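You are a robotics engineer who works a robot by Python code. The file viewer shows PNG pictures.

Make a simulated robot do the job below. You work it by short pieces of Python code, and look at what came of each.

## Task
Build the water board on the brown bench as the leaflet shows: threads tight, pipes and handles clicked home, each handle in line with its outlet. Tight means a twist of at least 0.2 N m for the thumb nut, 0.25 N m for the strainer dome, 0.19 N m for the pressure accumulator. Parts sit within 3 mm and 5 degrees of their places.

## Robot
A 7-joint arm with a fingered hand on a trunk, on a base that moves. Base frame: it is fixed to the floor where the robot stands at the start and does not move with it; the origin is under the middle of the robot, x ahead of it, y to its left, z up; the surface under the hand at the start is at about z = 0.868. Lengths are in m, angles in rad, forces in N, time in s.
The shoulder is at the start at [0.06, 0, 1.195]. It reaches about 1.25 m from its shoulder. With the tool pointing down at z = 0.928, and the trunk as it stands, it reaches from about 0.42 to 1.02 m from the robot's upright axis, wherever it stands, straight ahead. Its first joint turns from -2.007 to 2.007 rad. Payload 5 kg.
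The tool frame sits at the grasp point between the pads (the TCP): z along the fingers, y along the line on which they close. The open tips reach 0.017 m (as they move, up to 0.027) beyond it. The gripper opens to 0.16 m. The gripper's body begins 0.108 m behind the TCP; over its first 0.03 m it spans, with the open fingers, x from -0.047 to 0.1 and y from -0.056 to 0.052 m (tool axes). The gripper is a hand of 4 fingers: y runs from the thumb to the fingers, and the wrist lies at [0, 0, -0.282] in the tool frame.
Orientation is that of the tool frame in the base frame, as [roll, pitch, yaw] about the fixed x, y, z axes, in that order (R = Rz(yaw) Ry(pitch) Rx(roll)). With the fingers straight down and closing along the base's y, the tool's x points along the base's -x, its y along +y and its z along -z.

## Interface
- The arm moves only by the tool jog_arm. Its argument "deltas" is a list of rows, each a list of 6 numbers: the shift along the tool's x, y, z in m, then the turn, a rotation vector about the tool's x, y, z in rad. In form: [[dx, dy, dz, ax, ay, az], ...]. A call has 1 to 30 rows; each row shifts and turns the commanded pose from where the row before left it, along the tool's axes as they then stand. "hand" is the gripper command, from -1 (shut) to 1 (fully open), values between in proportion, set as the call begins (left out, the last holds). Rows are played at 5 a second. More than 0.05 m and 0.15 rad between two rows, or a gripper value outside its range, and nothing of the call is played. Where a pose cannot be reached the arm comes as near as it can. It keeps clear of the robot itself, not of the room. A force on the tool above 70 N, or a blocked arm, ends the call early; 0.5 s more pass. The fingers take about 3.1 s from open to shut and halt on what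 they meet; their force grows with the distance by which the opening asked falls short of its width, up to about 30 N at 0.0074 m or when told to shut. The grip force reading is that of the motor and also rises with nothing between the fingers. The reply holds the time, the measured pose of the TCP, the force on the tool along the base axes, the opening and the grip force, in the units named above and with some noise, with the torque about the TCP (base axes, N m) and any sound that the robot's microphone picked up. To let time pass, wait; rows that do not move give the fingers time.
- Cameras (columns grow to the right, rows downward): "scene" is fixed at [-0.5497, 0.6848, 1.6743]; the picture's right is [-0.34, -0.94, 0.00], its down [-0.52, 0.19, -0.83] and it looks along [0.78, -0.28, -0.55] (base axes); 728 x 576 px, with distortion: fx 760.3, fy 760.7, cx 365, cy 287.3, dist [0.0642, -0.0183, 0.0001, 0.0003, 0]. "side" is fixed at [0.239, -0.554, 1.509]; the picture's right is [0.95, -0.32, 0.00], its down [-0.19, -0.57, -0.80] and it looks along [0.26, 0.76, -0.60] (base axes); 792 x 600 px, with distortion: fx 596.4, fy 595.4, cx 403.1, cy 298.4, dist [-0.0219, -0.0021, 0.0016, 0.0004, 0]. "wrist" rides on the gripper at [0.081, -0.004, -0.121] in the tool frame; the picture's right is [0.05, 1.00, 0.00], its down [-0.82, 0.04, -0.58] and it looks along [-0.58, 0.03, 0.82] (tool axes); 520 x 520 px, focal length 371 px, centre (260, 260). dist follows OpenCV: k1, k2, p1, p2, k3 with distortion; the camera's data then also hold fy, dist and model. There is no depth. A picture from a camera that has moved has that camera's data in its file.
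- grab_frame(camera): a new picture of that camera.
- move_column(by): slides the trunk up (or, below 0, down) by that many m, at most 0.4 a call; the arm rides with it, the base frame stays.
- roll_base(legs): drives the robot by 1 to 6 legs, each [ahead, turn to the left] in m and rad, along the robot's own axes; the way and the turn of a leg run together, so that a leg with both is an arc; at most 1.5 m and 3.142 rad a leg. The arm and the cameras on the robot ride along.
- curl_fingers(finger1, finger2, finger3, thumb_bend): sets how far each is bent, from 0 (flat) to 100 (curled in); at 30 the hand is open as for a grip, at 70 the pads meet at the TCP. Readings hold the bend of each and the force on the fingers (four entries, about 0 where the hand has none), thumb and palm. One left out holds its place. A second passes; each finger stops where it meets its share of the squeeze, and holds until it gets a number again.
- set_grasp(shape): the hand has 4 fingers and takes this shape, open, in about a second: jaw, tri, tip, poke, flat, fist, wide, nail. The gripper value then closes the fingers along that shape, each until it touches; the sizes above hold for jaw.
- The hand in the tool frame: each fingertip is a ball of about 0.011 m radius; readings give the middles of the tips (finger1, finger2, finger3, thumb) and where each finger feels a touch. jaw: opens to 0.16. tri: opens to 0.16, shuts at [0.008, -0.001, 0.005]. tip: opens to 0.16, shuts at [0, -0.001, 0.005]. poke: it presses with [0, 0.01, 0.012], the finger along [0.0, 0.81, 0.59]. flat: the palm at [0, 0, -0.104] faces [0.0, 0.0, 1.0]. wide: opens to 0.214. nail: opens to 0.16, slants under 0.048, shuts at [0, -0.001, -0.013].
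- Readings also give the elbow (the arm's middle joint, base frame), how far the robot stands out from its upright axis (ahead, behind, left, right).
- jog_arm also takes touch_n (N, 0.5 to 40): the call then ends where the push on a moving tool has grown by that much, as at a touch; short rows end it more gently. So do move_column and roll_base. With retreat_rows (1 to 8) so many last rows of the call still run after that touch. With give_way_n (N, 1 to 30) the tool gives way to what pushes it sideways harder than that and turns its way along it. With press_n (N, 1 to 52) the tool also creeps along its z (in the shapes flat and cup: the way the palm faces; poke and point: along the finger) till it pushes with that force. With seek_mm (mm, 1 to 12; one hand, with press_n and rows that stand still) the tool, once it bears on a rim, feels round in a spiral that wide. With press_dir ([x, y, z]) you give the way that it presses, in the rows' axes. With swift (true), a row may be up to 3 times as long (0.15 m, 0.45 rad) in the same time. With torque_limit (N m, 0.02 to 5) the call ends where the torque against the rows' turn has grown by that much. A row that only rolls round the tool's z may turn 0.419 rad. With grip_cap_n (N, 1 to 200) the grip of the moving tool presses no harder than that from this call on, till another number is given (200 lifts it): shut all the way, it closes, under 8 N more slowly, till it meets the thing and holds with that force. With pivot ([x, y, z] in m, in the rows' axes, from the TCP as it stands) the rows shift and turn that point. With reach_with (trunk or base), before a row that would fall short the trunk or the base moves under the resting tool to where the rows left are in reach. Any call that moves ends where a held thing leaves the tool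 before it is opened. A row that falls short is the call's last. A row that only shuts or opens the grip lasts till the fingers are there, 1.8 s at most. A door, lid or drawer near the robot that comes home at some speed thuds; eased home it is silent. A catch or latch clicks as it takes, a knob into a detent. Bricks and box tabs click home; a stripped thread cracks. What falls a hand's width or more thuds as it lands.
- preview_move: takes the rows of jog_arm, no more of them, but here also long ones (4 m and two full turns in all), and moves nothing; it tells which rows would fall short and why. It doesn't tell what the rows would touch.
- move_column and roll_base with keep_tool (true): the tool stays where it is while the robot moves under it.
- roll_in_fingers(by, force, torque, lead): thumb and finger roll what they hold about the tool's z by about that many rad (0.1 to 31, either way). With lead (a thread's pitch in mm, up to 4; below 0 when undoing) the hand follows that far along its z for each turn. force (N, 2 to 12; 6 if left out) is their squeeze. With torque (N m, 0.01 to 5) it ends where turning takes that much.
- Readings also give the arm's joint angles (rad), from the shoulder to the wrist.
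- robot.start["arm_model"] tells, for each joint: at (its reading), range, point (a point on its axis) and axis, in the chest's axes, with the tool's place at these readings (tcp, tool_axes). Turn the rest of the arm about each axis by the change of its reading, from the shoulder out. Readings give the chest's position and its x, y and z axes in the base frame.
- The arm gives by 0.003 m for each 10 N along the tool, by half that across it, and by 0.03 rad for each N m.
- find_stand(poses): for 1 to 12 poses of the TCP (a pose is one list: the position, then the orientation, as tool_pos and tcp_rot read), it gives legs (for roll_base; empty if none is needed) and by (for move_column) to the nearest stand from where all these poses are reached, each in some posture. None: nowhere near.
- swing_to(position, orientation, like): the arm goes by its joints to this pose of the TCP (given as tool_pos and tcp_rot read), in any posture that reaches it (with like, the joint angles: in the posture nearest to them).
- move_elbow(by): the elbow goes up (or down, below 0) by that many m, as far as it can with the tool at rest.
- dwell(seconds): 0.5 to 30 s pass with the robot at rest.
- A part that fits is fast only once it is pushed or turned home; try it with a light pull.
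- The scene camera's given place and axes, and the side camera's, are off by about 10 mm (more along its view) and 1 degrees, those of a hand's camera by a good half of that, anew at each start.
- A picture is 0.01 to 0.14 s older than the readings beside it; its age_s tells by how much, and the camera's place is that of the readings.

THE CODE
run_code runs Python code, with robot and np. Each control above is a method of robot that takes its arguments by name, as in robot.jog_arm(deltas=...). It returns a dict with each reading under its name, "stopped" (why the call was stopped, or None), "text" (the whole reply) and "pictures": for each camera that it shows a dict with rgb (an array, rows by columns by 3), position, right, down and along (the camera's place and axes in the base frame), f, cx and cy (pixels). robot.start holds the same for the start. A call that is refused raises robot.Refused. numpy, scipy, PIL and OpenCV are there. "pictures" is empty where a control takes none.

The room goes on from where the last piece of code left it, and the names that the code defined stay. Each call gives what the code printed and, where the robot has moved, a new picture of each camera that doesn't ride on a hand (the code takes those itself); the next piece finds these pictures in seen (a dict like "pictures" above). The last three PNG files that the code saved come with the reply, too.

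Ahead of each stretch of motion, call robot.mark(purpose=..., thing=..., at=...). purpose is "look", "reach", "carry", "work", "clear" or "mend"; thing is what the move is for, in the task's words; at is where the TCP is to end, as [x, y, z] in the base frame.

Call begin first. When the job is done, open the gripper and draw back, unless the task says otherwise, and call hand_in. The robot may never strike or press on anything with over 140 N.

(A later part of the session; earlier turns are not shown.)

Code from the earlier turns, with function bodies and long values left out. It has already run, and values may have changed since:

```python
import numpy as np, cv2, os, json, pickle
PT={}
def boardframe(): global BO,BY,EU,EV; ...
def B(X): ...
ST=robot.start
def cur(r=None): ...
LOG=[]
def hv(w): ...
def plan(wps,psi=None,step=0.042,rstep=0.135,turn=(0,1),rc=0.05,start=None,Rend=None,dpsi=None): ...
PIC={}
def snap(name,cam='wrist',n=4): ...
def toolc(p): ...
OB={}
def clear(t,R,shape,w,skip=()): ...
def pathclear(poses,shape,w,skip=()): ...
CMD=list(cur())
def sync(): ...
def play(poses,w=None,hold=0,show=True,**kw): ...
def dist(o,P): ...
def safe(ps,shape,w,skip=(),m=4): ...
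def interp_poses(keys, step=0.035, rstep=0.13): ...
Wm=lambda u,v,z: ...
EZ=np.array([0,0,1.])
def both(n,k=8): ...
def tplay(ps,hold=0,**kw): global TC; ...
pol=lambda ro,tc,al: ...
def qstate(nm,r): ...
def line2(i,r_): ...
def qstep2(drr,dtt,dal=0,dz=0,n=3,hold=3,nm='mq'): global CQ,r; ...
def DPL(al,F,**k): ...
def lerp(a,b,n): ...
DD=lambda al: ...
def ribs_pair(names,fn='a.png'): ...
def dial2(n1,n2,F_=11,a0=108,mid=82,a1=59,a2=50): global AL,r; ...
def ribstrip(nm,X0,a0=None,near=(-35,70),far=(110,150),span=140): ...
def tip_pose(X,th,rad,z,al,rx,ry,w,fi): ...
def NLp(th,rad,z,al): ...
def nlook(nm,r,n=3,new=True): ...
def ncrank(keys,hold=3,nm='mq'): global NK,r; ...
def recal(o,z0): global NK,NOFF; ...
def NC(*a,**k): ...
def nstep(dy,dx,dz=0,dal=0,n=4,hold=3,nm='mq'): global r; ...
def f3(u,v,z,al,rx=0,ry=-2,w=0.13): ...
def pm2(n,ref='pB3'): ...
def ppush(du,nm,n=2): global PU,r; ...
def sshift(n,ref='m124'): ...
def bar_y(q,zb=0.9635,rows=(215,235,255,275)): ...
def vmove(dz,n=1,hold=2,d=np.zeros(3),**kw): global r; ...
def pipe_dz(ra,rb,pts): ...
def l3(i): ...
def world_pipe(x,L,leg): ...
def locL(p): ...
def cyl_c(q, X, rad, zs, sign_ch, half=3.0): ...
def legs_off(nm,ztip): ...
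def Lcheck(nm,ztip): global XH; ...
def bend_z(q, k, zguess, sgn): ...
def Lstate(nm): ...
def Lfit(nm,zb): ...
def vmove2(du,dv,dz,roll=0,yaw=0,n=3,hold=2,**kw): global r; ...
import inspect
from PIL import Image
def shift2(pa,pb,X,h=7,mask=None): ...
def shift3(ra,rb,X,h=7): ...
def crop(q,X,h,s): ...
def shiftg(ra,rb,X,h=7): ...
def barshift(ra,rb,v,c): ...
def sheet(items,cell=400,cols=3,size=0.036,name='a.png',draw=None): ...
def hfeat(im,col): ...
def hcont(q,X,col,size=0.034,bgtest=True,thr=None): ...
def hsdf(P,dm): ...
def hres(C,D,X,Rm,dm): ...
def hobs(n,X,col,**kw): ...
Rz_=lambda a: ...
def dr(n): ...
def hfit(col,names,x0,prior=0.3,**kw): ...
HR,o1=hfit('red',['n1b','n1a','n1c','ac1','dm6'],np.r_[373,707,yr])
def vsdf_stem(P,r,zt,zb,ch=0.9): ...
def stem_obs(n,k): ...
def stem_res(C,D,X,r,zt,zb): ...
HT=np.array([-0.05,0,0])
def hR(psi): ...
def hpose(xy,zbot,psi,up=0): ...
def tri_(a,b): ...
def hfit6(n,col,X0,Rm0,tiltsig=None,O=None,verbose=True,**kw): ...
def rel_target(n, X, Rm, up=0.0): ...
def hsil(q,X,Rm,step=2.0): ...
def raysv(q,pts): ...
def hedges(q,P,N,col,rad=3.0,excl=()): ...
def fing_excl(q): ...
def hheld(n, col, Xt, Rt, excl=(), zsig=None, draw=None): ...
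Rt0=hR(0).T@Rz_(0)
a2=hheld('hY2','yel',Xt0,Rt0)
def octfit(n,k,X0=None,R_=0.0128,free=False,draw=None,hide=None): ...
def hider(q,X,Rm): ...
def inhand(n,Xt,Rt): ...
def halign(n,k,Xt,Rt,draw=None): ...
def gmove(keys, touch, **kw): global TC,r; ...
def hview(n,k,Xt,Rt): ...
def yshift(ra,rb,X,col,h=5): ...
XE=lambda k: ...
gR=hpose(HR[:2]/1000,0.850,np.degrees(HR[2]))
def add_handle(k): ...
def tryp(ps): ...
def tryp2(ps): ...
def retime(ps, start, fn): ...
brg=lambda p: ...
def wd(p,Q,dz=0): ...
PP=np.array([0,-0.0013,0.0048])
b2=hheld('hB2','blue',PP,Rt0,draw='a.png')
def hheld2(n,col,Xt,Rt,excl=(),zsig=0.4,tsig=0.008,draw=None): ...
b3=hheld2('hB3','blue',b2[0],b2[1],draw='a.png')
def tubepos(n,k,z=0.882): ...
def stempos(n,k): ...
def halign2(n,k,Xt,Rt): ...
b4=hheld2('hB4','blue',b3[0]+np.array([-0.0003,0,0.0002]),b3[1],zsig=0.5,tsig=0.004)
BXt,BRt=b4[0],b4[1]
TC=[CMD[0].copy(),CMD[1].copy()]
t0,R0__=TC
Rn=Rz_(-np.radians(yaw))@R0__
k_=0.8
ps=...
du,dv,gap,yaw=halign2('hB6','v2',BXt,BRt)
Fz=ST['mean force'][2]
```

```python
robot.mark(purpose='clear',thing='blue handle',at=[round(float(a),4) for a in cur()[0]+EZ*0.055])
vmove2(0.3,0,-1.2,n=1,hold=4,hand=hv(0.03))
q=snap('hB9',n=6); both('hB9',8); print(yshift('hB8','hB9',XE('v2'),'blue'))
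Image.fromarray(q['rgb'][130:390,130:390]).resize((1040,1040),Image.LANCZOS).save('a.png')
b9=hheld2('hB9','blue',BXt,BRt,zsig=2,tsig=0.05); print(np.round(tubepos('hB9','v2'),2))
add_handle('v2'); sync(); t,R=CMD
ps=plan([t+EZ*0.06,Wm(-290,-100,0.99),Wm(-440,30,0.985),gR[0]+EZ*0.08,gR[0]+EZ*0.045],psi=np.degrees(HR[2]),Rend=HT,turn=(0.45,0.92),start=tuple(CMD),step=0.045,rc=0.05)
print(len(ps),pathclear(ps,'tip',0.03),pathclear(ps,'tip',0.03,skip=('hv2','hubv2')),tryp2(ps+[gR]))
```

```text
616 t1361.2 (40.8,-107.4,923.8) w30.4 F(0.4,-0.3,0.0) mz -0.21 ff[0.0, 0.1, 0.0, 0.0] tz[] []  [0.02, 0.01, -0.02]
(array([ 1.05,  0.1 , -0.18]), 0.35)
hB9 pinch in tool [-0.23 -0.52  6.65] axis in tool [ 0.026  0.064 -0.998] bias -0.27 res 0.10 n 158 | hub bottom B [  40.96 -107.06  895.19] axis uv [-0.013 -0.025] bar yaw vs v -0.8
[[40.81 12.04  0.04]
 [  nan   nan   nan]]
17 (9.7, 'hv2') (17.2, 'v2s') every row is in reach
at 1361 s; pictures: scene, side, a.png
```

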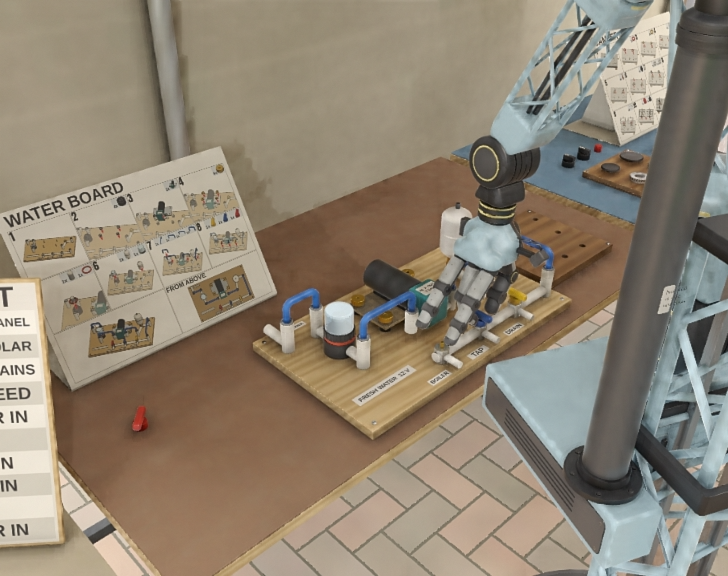

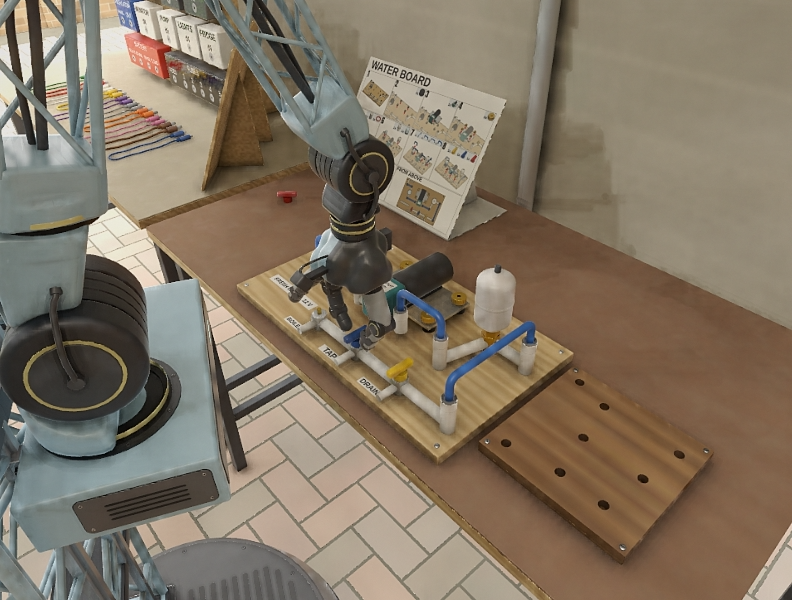

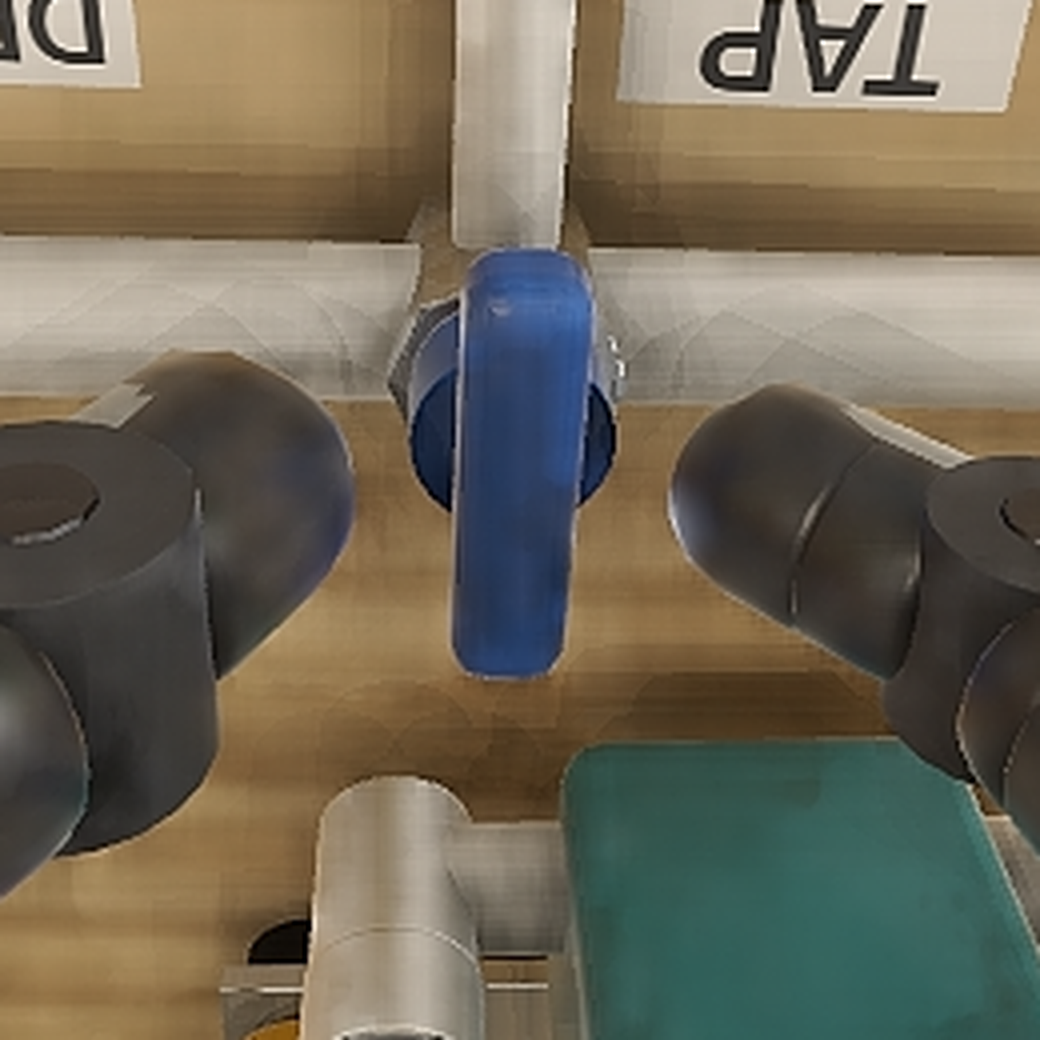

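```python
HR=np.array([377.1,709.7,np.radians(-18.1)]); gR=hpose(HR[:2]/1000,0.850,-18.1)
ps=plan([t+EZ*0.06,Wm(-290,-100,0.99),Wm(-440,30,0.985),gR[0]+EZ*0.08,gR[0]+EZ*0.045],psi=-18.1,Rend=HT,turn=(0.45,0.92),start=tuple(CMD),step=0.045,rc=0.05)
safe(ps,'tip',0.03,m=6); print([clear(*p,'tip',0.03) for p in ps[2::2]]); s_=tryp2(ps+[gR]); assert s_.startswith('every')
robot.mark(purpose='reach',thing='red handle',at=[round(float(a),4) for a in gR[0]])
play(ps,hold=1,show=False); print(l3(len(LOG)-1))
q=snap('hR1',n=5); both('hR1',8); Image.fromarray(q['rgb']).resize((1040,1040),Image.LANCZOS).save('a.png')
x,o=hfit('red',['hR1'],HR,prior=3); print(x-HR)
X,Rm,O=hfit6('hR1','red',np.r_[x[:2]/1000,0.85],Rz_(x[2]),tiltsig=0.001)
tt,RR=toolc(q); r1=hheld('hR1','red',RR.T@(X+EZ*0.0212-tt),RR.T@Rm)
```

```text
clearance (9.7, 'hv2')
[(35.9, 'pipeA'), (52.6, 'pipeA'), (58.8, 'pipeA'), (95.3, 'pipeA'), (121.3, 'board'), (97.9, 'red'), (73.6, 'red'), (31.6, 'red')]
617 t1365.3 (-504.7,114.0,919.6) w30.7 F(0.5,1.0,-0.3) mz None ff[0.0, 0.0, 0.0, 0.0] tz[] [] 
red [376.5 709.9] -18.3 [[0.0, -0.0, 0.1]] 0.12 [126]
[-0.5739  0.2094 -0.0039]
hR1 base [376.2 710.  850.8] yaw -18.3 axis [0. 0. 1.] pinch pt in tool [-2.5 -1.5 48.3] res 0.11 110
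hR1 pinch in tool [-3.66 -1.45 50.4 ] axis in tool [-0.005  0.047 -0.999] bias 0.07 res 0.08 n 147 | hub bottom B [-504.22  117.88  848.73] axis uv [0.005 0.003] bar yaw vs v -41.6
at 1365 s; pictures: scene, side, a.png
```

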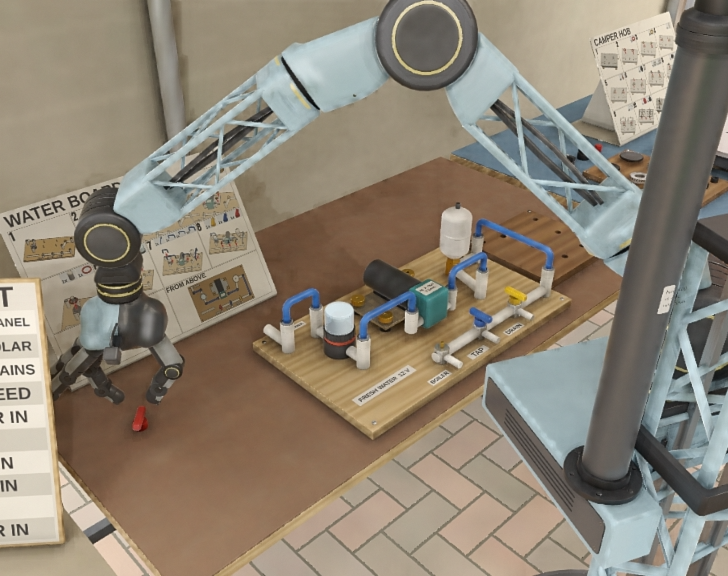

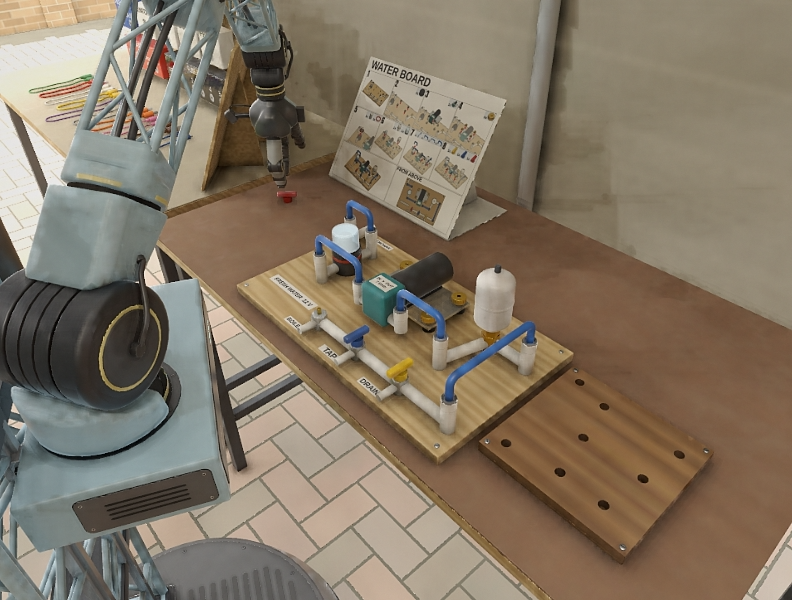

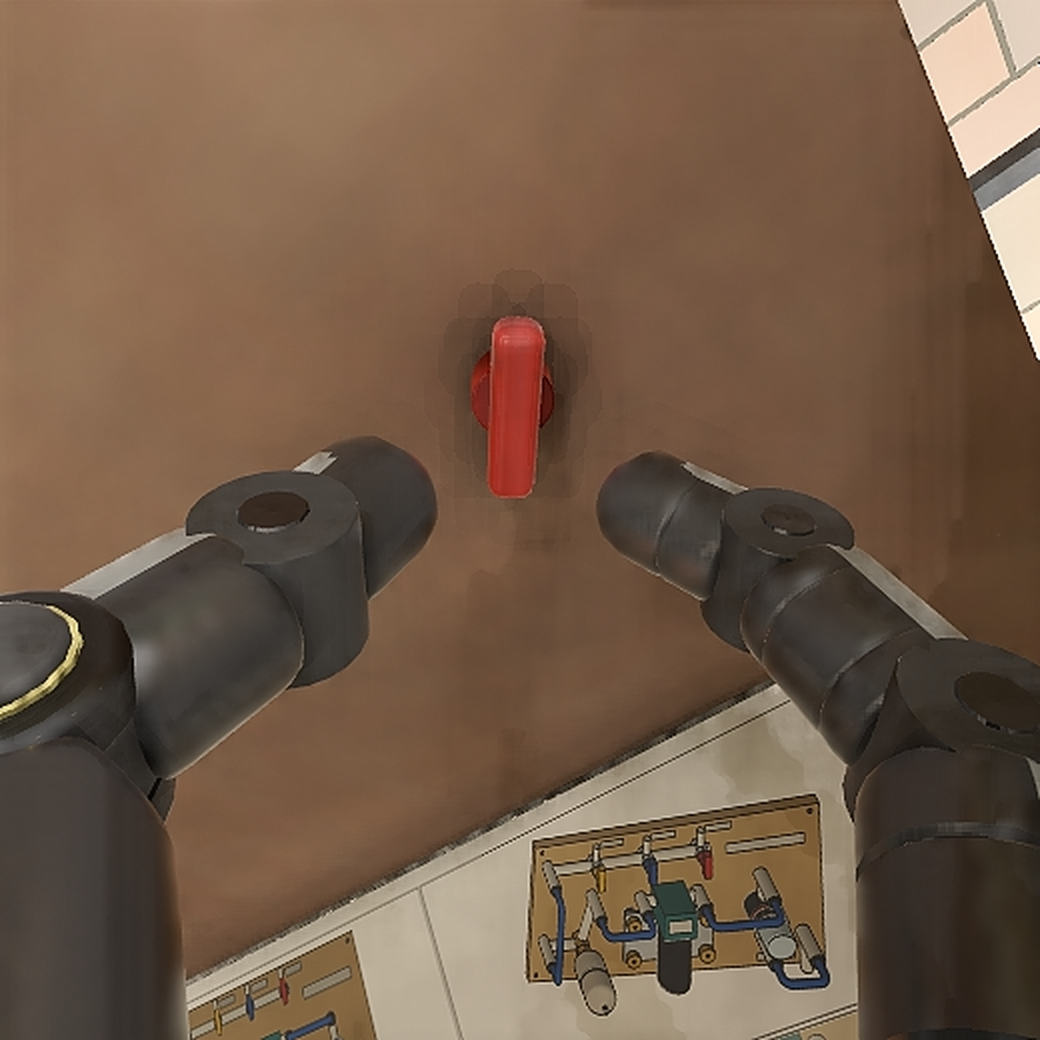

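```python
X=np.r_[x[:2]/1000+np.array([0.0002,0]),0.8497]
tg,Rg=rel_target('hR1',X,Rm)
ps=interp_poses([tuple(CMD),(tg+EZ*0.015,Rg),(tg,Rg)],step=0.025); print(len(ps),(tg-CMD[0])*1000, pathclear(ps,'tip',0.03,skip=('red',)))
play(ps,w=0.022,hold=1,show=False); print(l3(len(LOG)-1))
q=snap('hR2',n=5)
r2=hheld('hR2','red',PP,Rt0,draw='a.png'); print(ST['fingertips'])
```

```text
3 [  3.5456   1.0842 -44.5828] (53.1, 'leafbase')
618 t1366.5 (-506.2,117.9,875.0) w21.9 F(0.1,0.4,0.6) mz None ff[0.0, 0.0, 0.0, 0.0] tz[] [] 
hR2 pinch in tool [ 0.97 -2.49  4.7 ] axis in tool [ 0.006  0.053 -0.999] bias 0.05 res 0.07 n 166 | hub bottom B [-505.25  117.03  848.87] axis uv [-0.006 -0.001] bar yaw vs v -41.8
[[0.0298, 0.1199, -0.0109], [-0.0004, 0.0211, 0.0064], [-0.03, 0.1245, -0.0141], [-0.0005, -0.0231, 0.0043]]
at 1366 s; pictures: scene, side, a.png
```

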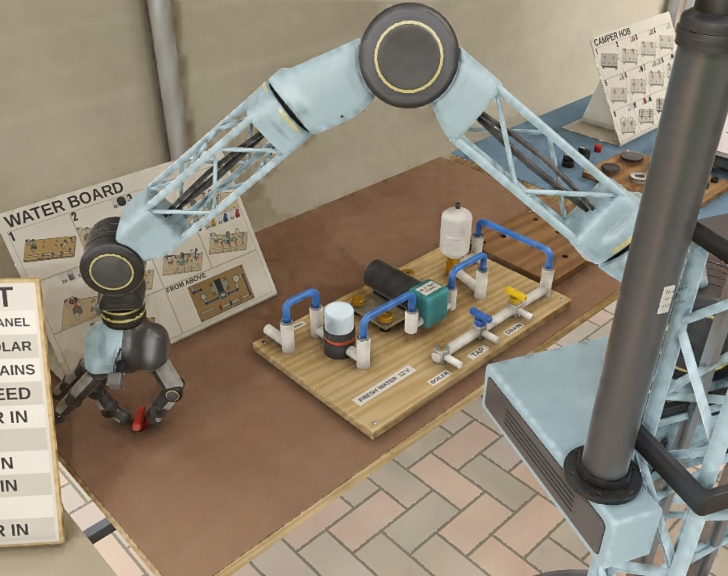

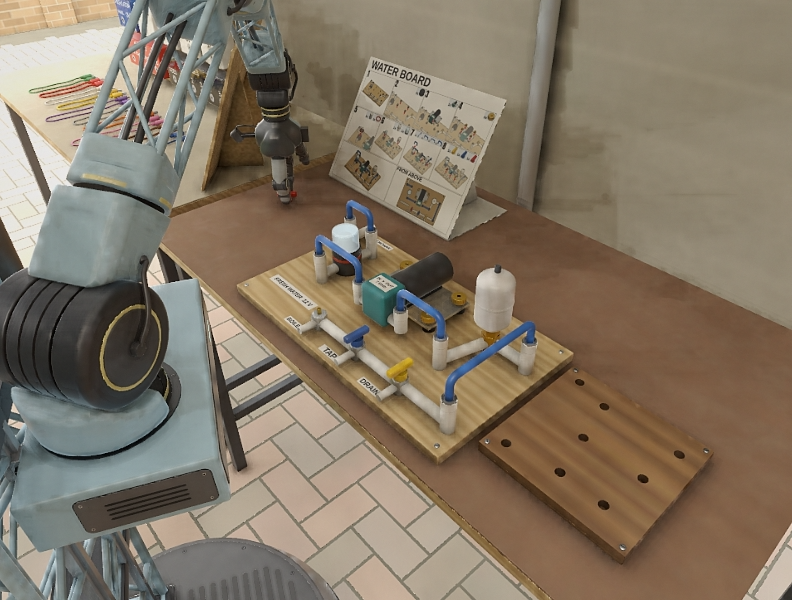

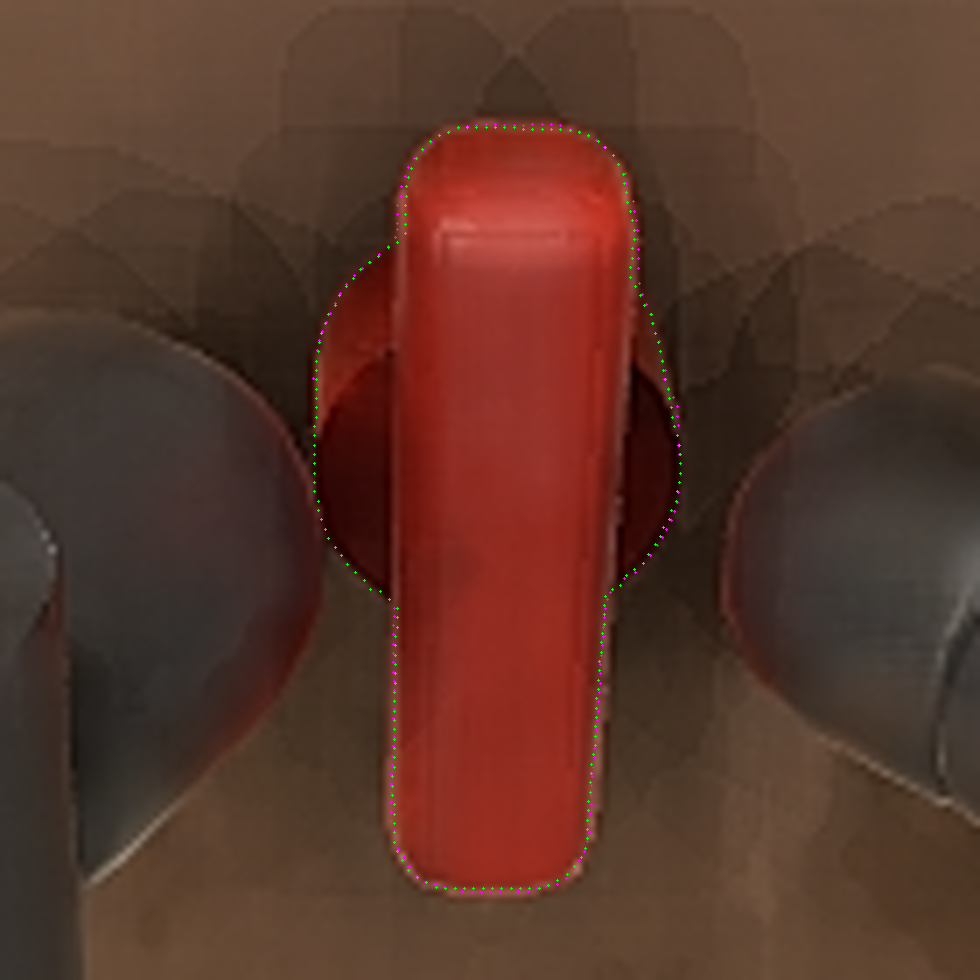

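```python
ps=[(CMD[0]+CMD[1]@np.array([0.0006,-0.001,0]),CMD[1])]
play(ps,w=0.0,hold=5,show=False,grip_cap_n=10); print(l3(len(LOG)-1))
print((np.array(ST['fingertips'])*1000).round(1).tolist(),ST['touch'],ST['finger forces'])
q=snap('hR3',n=6)
r3=hheld2('hR3','red',r2[0]+np.array([-0.0005,0.001,0]),r2[1],zsig=0.6,tsig=0.01,draw='a.png')
OB.pop('red',None)
hv1=hpose(PT['v1'],0.906+0.030,23.3)
t,R=CMD
ps=plan([t+EZ*0.06,Wm(-420,-20,0.975),Wm(-290,-110,0.975),np.r_[hv1[0][:2],0.972]-EU*0.03,hv1[0]],psi=23.3,Rend=HT,turn=(0.12,0.65),start=tuple(CMD),step=0.045,rc=0.05)
print(pathclear(ps,'tip',0.011,skip=('board',)))
hc=min((min(float(dist(o,B(p-EZ*0.016)[None])[0]) for n,o in OB.items())-24,i) for i,(p,Q) in enumerate(ps[1:])); s_=tryp2(ps+[hpose(PT['v1'],0.889,23.3)]); print('handle clearance',hc,len(ps),s_)
pe=hpose(PT['v1'],0.896,23.3); print('at seat',clear(*pe,'tip',0.011,skip=('v1','v1s','board','man')),clear(*pe,'tip',0.03,skip=('v1','v1s','board','man')))
```

```text
619 t1368.2 (-504.4,118.6,876.8) w8.5 F(-0.4,0.7,1.8) mz 0.5 ff[0.1, 7.5, 0.0, 0.0] tz[None, 9, None, 6] [] 
[[30.9, 110.1, -3.9], [0.1, 13.4, 5.2], [-29.3, 105.4, -1.4], [-0.3, -14.9, 3.1]] [None, [-0.0002, 0.0063, 0.0086], None, [0.0002, -0.0065, 0.0059]] [0.1, 7.5, 0.0, 0.0, 6.9, 0.0]
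hR3 pinch in tool [ 1.72 -1.04  4.66] axis in tool [-0.     0.057 -0.998] bias -0.06 res 0.07 n 96 | hub bottom B [-505.01  116.76  851.83] axis uv [-0.005  0.005] bar yaw vs v -40.7
(31.7, 'pipeA')
handle clearance (15.05897416994776, 13) 15 every row is in reach
at seat (19.1, 'v1o') (23.7, 'v1o')
at 1368 s; pictures: scene, side, a.png
```

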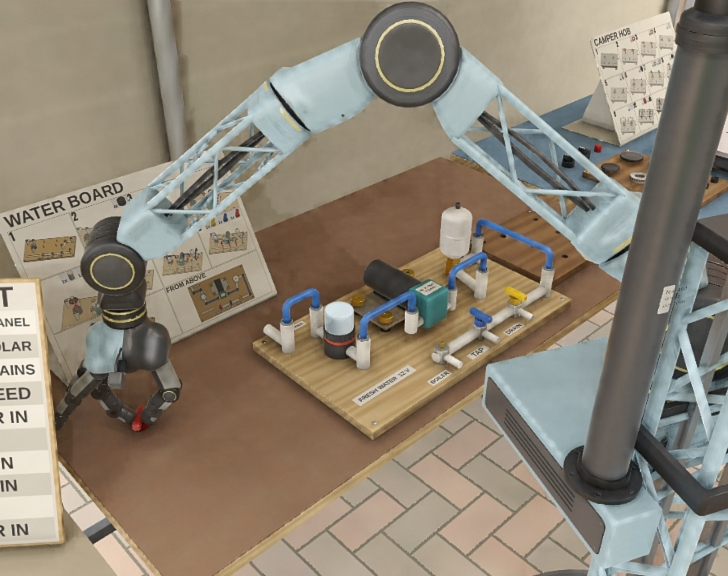

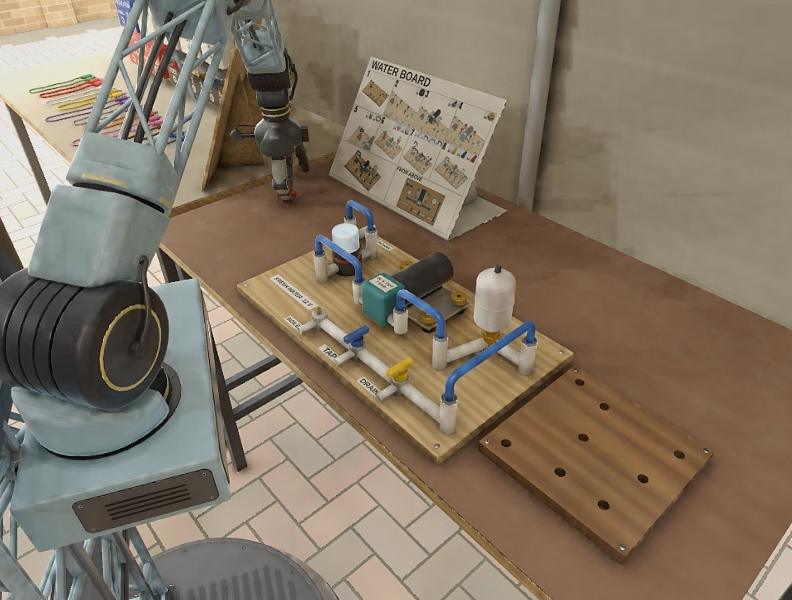

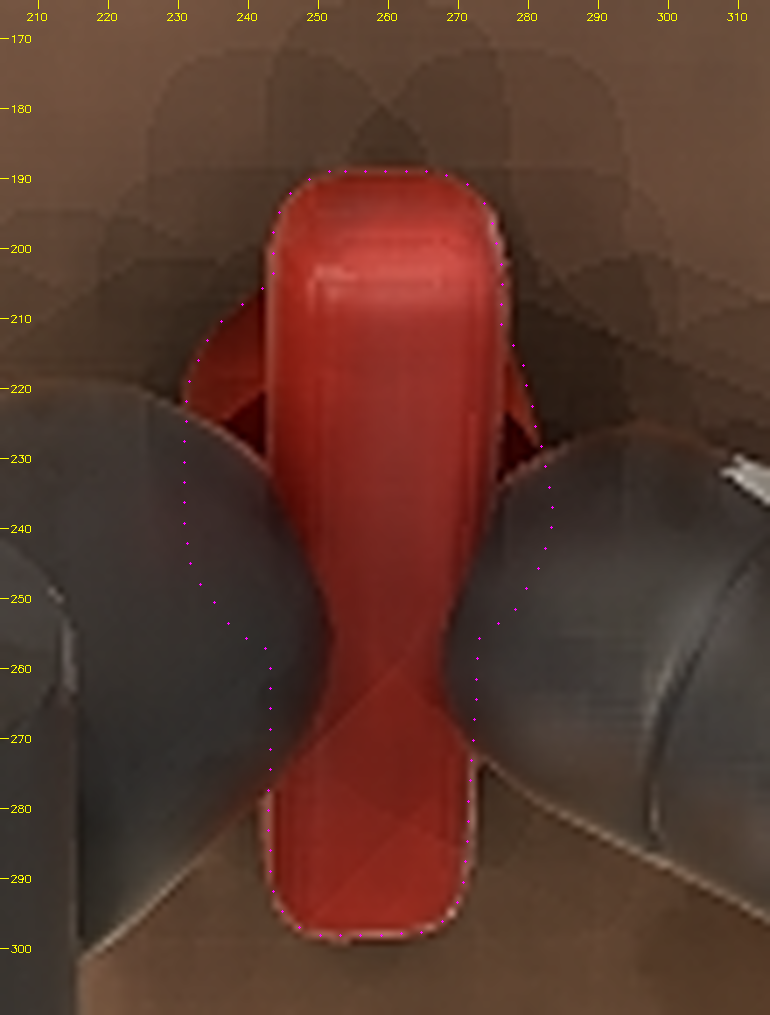

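```python
for n in ['hR2','hR3']: hheld2(n,'red',r2[0],r2[1],zsig=5,tsig=0.004)
for n in ['hB2','hB3','hB4','hB6']: hheld2(n,'blue',b2[0],b2[1],zsig=5,tsig=0.004)
for n in ['hY2','hY3']: hheld2(n,'yel',a2[0],a2[1],zsig=5,tsig=0.004)
print([toolc(PIC[n])[0].round(4) for n in ['hR2','hR3']])
# table texture and bench edge between the two pictures tell how far the hand rose
qa,qb=PIC['hR2'],PIC['hR3']
A_=cv2.cvtColor(qa['rgb'],cv2.COLOR_RGB2GRAY); B2=cv2.cvtColor(qb['rgb'],cv2.COLOR_RGB2GRAY)
p0=cv2.goodFeaturesToTrack(A_,60,0.02,8); p1,st,er=cv2.calcOpticalFlowPyrLK(A_,B2,p0,None,winSize=(13,13),maxLevel=1)
for a_,b_,e_ in zip(p0[:,0],p1[:,0],er[:,0]):
    if e_<6 and (a_[1]>400 or a_[0]>440): print(a_.round(),(b_-a_).round(2),end=' ; ')
Image.fromarray(qb['rgb']).save('a.png')
```

```text
hR2 pinch in tool [ 1.18 -2.48  4.39] axis in tool [ 0.006  0.053 -0.999] bias 0.01 res 0.06 n 165 | hub bottom B [-505.38  116.87  849.18] axis uv [-0.006 -0.001] bar yaw vs v -41.8
hR3 pinch in tool [ 1.57 -1.06  4.96] axis in tool [ 0.005  0.054 -0.999] bias -0.04 res 0.08 n 95 | hub bottom B [-504.89  116.98  851.53] axis uv [-0.006 -0.   ] bar yaw vs v -40.7
hB2 pinch in tool [ 1.03 -1.27  4.88] axis in tool [ 0.009  0.049 -0.999] bias -0.21 res 0.08 n 100 | hub bottom B [-513.51  -44.23  849.6 ] axis uv [ 0.003 -0.011] bar yaw vs v 16.0
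hB3 pinch in tool [ 1.2  -0.73  4.82] axis in tool [ 0.009  0.049 -0.999] bias -0.21 res 0.09 n 51 | hub bottom B [-513.98  -44.67  850.  ] axis uv [ 0.004 -0.01 ] bar yaw vs v 15.6
hB4 pinch in tool [ 0.64 -0.68  5.19] axis in tool [ 0.009  0.049 -0.999] bias -0.22 res 0.09 n 67 | hub bottom B [  38.2  -103.7   936.42] axis uv [ 0.005 -0.01 ] bar yaw vs v -0.1
hB6 pinch in tool [1.45 0.01 3.03] axis in tool [ 0.01   0.049 -0.999] bias -0.31 res 0.09 n 79 | hub bottom B [  39.81 -108.19  898.33] axis uv [ 0.001 -0.009] bar yaw vs v -0.3
hY2 pinch in tool [ 0.55 -1.53  4.75] axis in tool [ 0.013  0.048 -0.999] bias -0.20 res 0.09 n 134 | hub bottom B [ 43.15 308.28 849.72] axis uv [-0.009 -0.01 ] bar yaw vs v -39.9
hY3 pinch in tool [-0.98 -1.52  6.1 ] axis in tool [ 0.011  0.048 -0.999] bias -0.09 res 0.09 n 96 | hub bottom B [ 44.57 308.34 848.59] axis uv [-0.007 -0.011] bar yaw vs v -39.7
[array([0.3776, 0.7123, 0.8749]), array([0.3778, 0.7104, 0.8777])]
[343. 508.] [ 1.64 -1.65] ; [357. 510.] [ 1.57 -1.51] ; [434. 425.] [-4.68  6.25] ; [202. 503.] [ 1.66 -1.19] ;
at 1368 s; pictures: a.png
```

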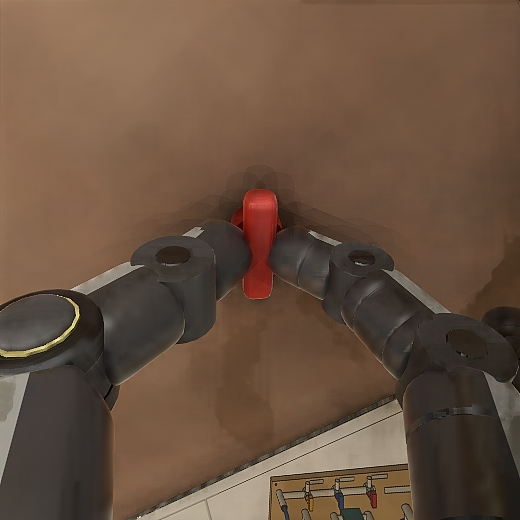

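```python
r3=hheld2('hR3','red',np.array([0.0013,-0.00105,0.0053]),r2[1],zsig=0.5,tsig=0.004)
hv1=hpose(PT['v1'],0.906+0.030,23.3-0.9); hv1=(hv1[0]+EV*0.0012,hv1[1])
ps=plan([t+EZ*0.06,Wm(-420,-20,0.975),Wm(-290,-110,0.975),np.r_[hv1[0][:2],0.972]-EU*0.03,hv1[0]],psi=23.3-0.9,Rend=HT,turn=(0.12,0.65),start=tuple(CMD),step=0.045,rc=0.05)
safe(ps,'tip',0.011,skip=('board',),m=12)
robot.mark(purpose='carry',thing='red handle',at=[round(float(a),4) for a in hpose(PT['v1'],0.896,23.3)[0]])
play(ps,hold=1,show=False); print(l3(len(LOG)-1))
q=snap('hR4',n=6); both('hR4',8)
r4=hheld2('hR4','red',r3[0],r3[1],draw='b.png',zsig=0.8,tsig=0.01)
du,dv,gap,yaw=halign2('hR4','v1',r4[0],r4[1]); print(ST['touch'],stempos('hR4','v1'))
```

```text
hR3 pinch in tool [ 1.41 -1.04  5.22] axis in tool [ 0.005  0.054 -0.999] bias -0.01 res 0.07 n 97 | hub bottom B [-504.8   117.13  851.28] axis uv [-0.006 -0.001] bar yaw vs v -40.8
clearance (29.0, 'pipeA')
620 t1371.9 (-61.1,-105.8,962.3) w7.5 F(0.4,0.5,0.2) mz None ff[0.1, 7.7, 0.0, 0.0] tz[None, 6, None, 5] [] 
hR4 pinch in tool [ 1.32 -0.61  5.06] axis in tool [ 0.009  0.061 -0.998] bias -0.15 res 0.07 n 97 | hub bottom B [ -60.9  -106.86  935.58] axis uv [-0.011 -0.014] bar yaw vs v -0.5
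valve [ -59.52 -106.2 ] [12.15 18.1   0.72] hub bottom [ -60.9  -106.86  935.58] to go du 1.38 dv 0.66 gap 29.6 axis uv [-0.011 -0.014] yaw -0.5
[None, [-0.0002, 0.0072, 0.0058], None, [-0.0003, -0.0065, 0.0053]] (array([ -59.47, -105.99]), 18)
at 1372 s; pictures: scene, side, b.png
```

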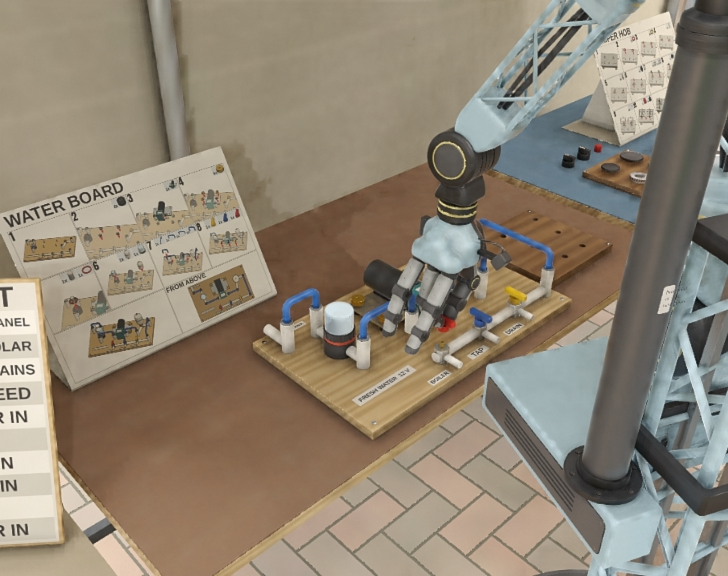

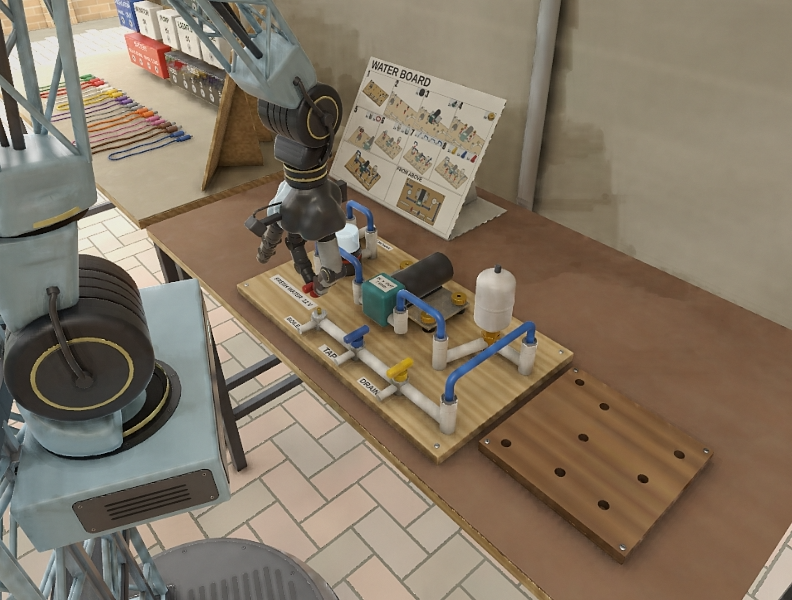

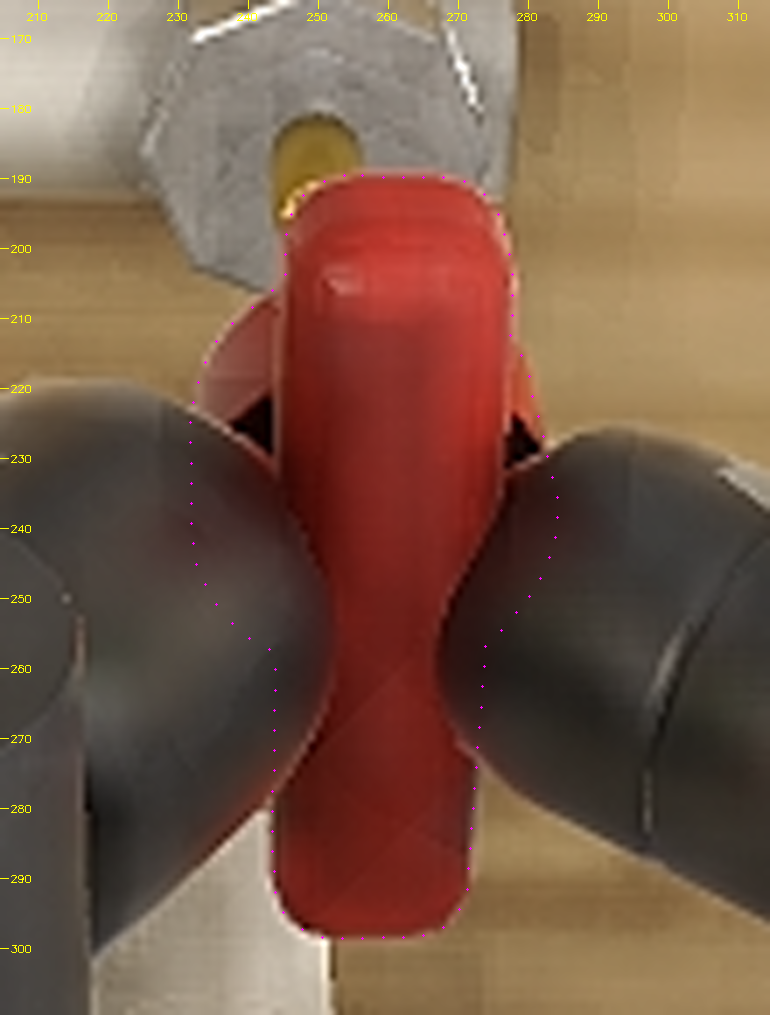

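```python
src=inspect.getsource(tubepos).replace("np.r_[np.arange(-0.04,-0.021,0.002),np.arange(0.022,0.041,0.002)]","(np.arange(0.022,0.045,0.002) if k=='v1' else np.r_[np.arange(-0.04,-0.021,0.002),np.arange(0.022,0.041,0.002)])")
exec(src)
RXt,RRt=r4[0],r4[1]
du,dv,gap,yaw=halign2('hR4','v1',RXt,RRt)
TC=[CMD[0].copy(),CMD[1].copy()]; t0,R0__=TC; Rn=Rz_(-np.radians(yaw))@R0__
ps=interp_poses([(t0,R0__),(t0+(EU*du+EV*dv-EZ*(gap-3)*0.6)/1000,Rn),(t0+(EU*du+EV*dv-EZ*(gap-3))/1000,Rn)],step=0.012)
print(len(ps),pathclear(ps,'tip',0.011))
r=tplay(ps,1,show=False); print(l3(len(LOG)-1))
q=snap('hR5',n=6); both('hR5',8)
du,dv,gap,yaw=halign2('hR5','v1',RXt,RRt); hview('hR5','v1',RXt,RRt)
```

```text
valve [ -59.52 -106.15] [12.15 17.99  0.05] hub bottom [ -60.9  -106.86  935.58] to go du 1.38 dv 0.71 gap 29.6 axis uv [-0.011 -0.014] yaw -0.5
4 (14.0, 'v1s')
621 t1373.0 (-59.7,-105.3,934.7) w7.5 F(-0.7,-1.1,-0.5) mz None ff[0.0, 7.7, 0.0, 0.1] tz[None, 6, None, 5] [] 
valve [ -59.44 -107.37] [12.06 18.    0.05] hub bottom [ -59.72 -107.02  907.28] to go du 0.28 dv -0.35 gap 1.3 axis uv [-0.01  -0.014] yaw 0.0
hub bottom if unslipped [ -59.72 -107.02  907.28]
at 1373 s; pictures: scene, side, a.png, b.png
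```

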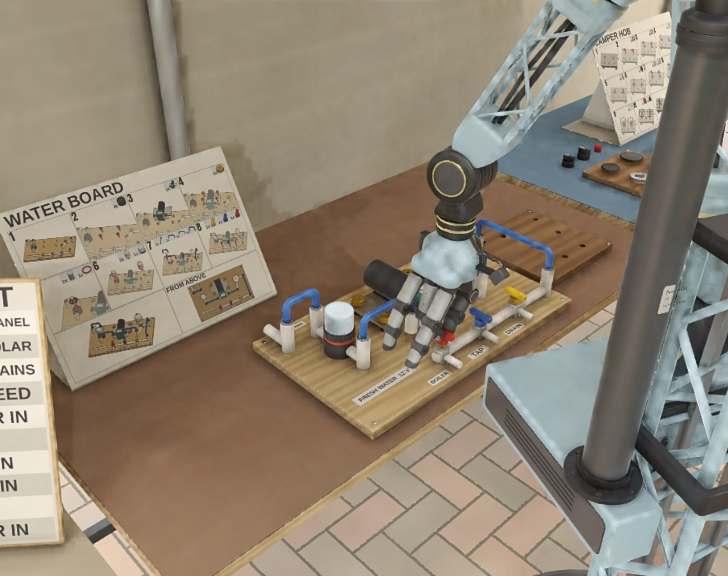

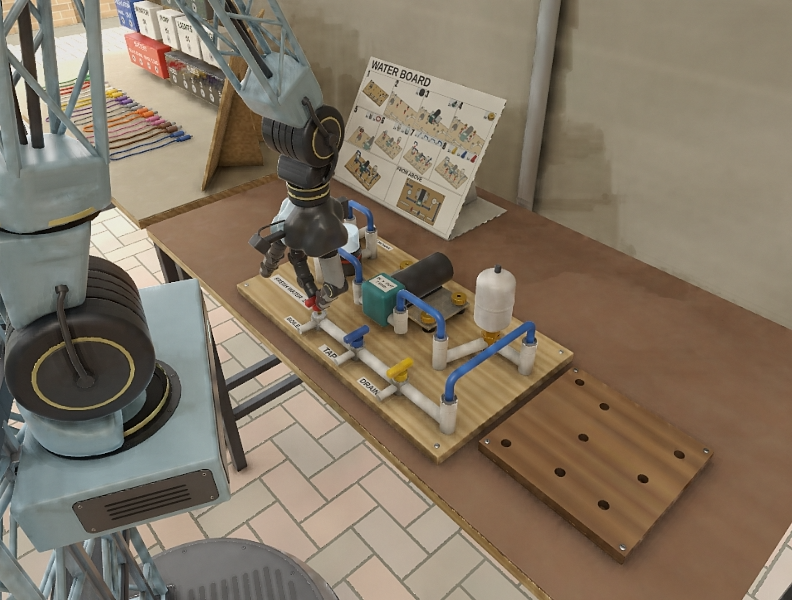

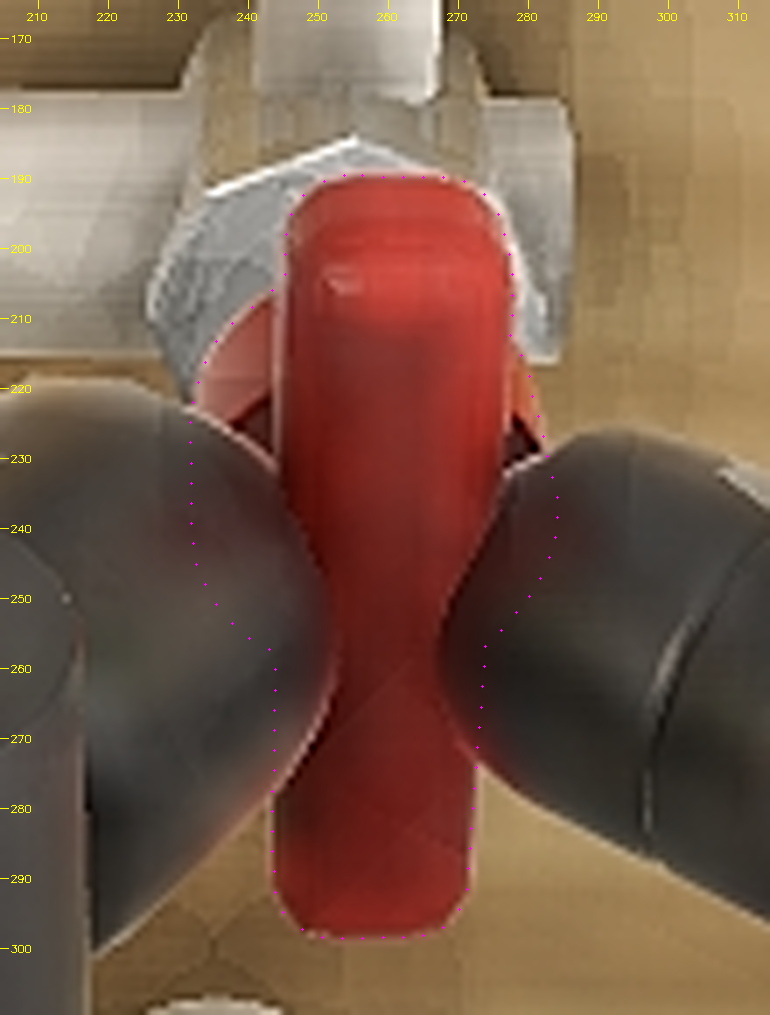

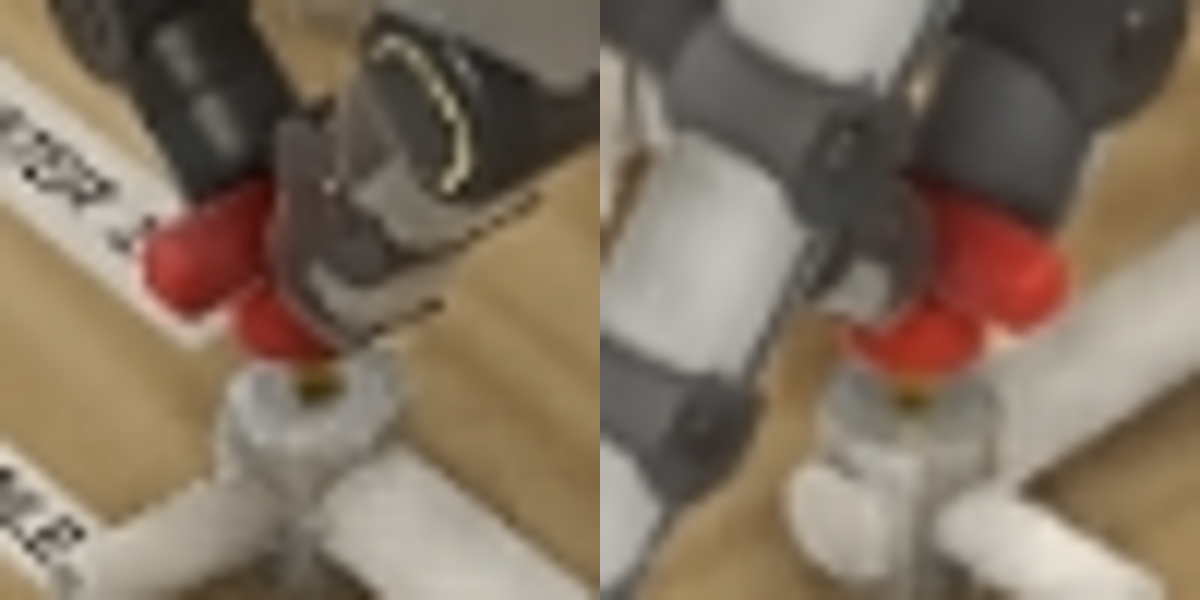

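```python
robot.mark(purpose='work',thing='red handle',at=[round(float(a),4) for a in hpose(PT['v1'],0.896,23.3)[0]])
gmove([(0.2,0,-1.2)]+[(0,0,-1.5)]*3+[(0,0,-2.0)]*4,3.0,grip_cap_n=11)
q=snap('hR6',n=6); both('hR6',8)
hview('hR6','v1',RXt,RRt)
```

```text
622 t1375.3 (-60.7,-104.6,922.2) w7.5 F(0.8,-1.3,-0.3) mz None ff[0.0, 8.7, 0.0, 0.0] tz[None, 13, None, 6] ['heard: snap'] stopped in row 8: the force on [0.07, 0.05, -0.01] stopped in row 8: the force on the tool changed by as much as was asked; the commanded pose now lies on the row's line, as far along as the tool got
hub bottom if unslipped [ -60.24 -105.69  895.1 ]
at 1375 s; pictures: scene, side, a.png, b.png
```

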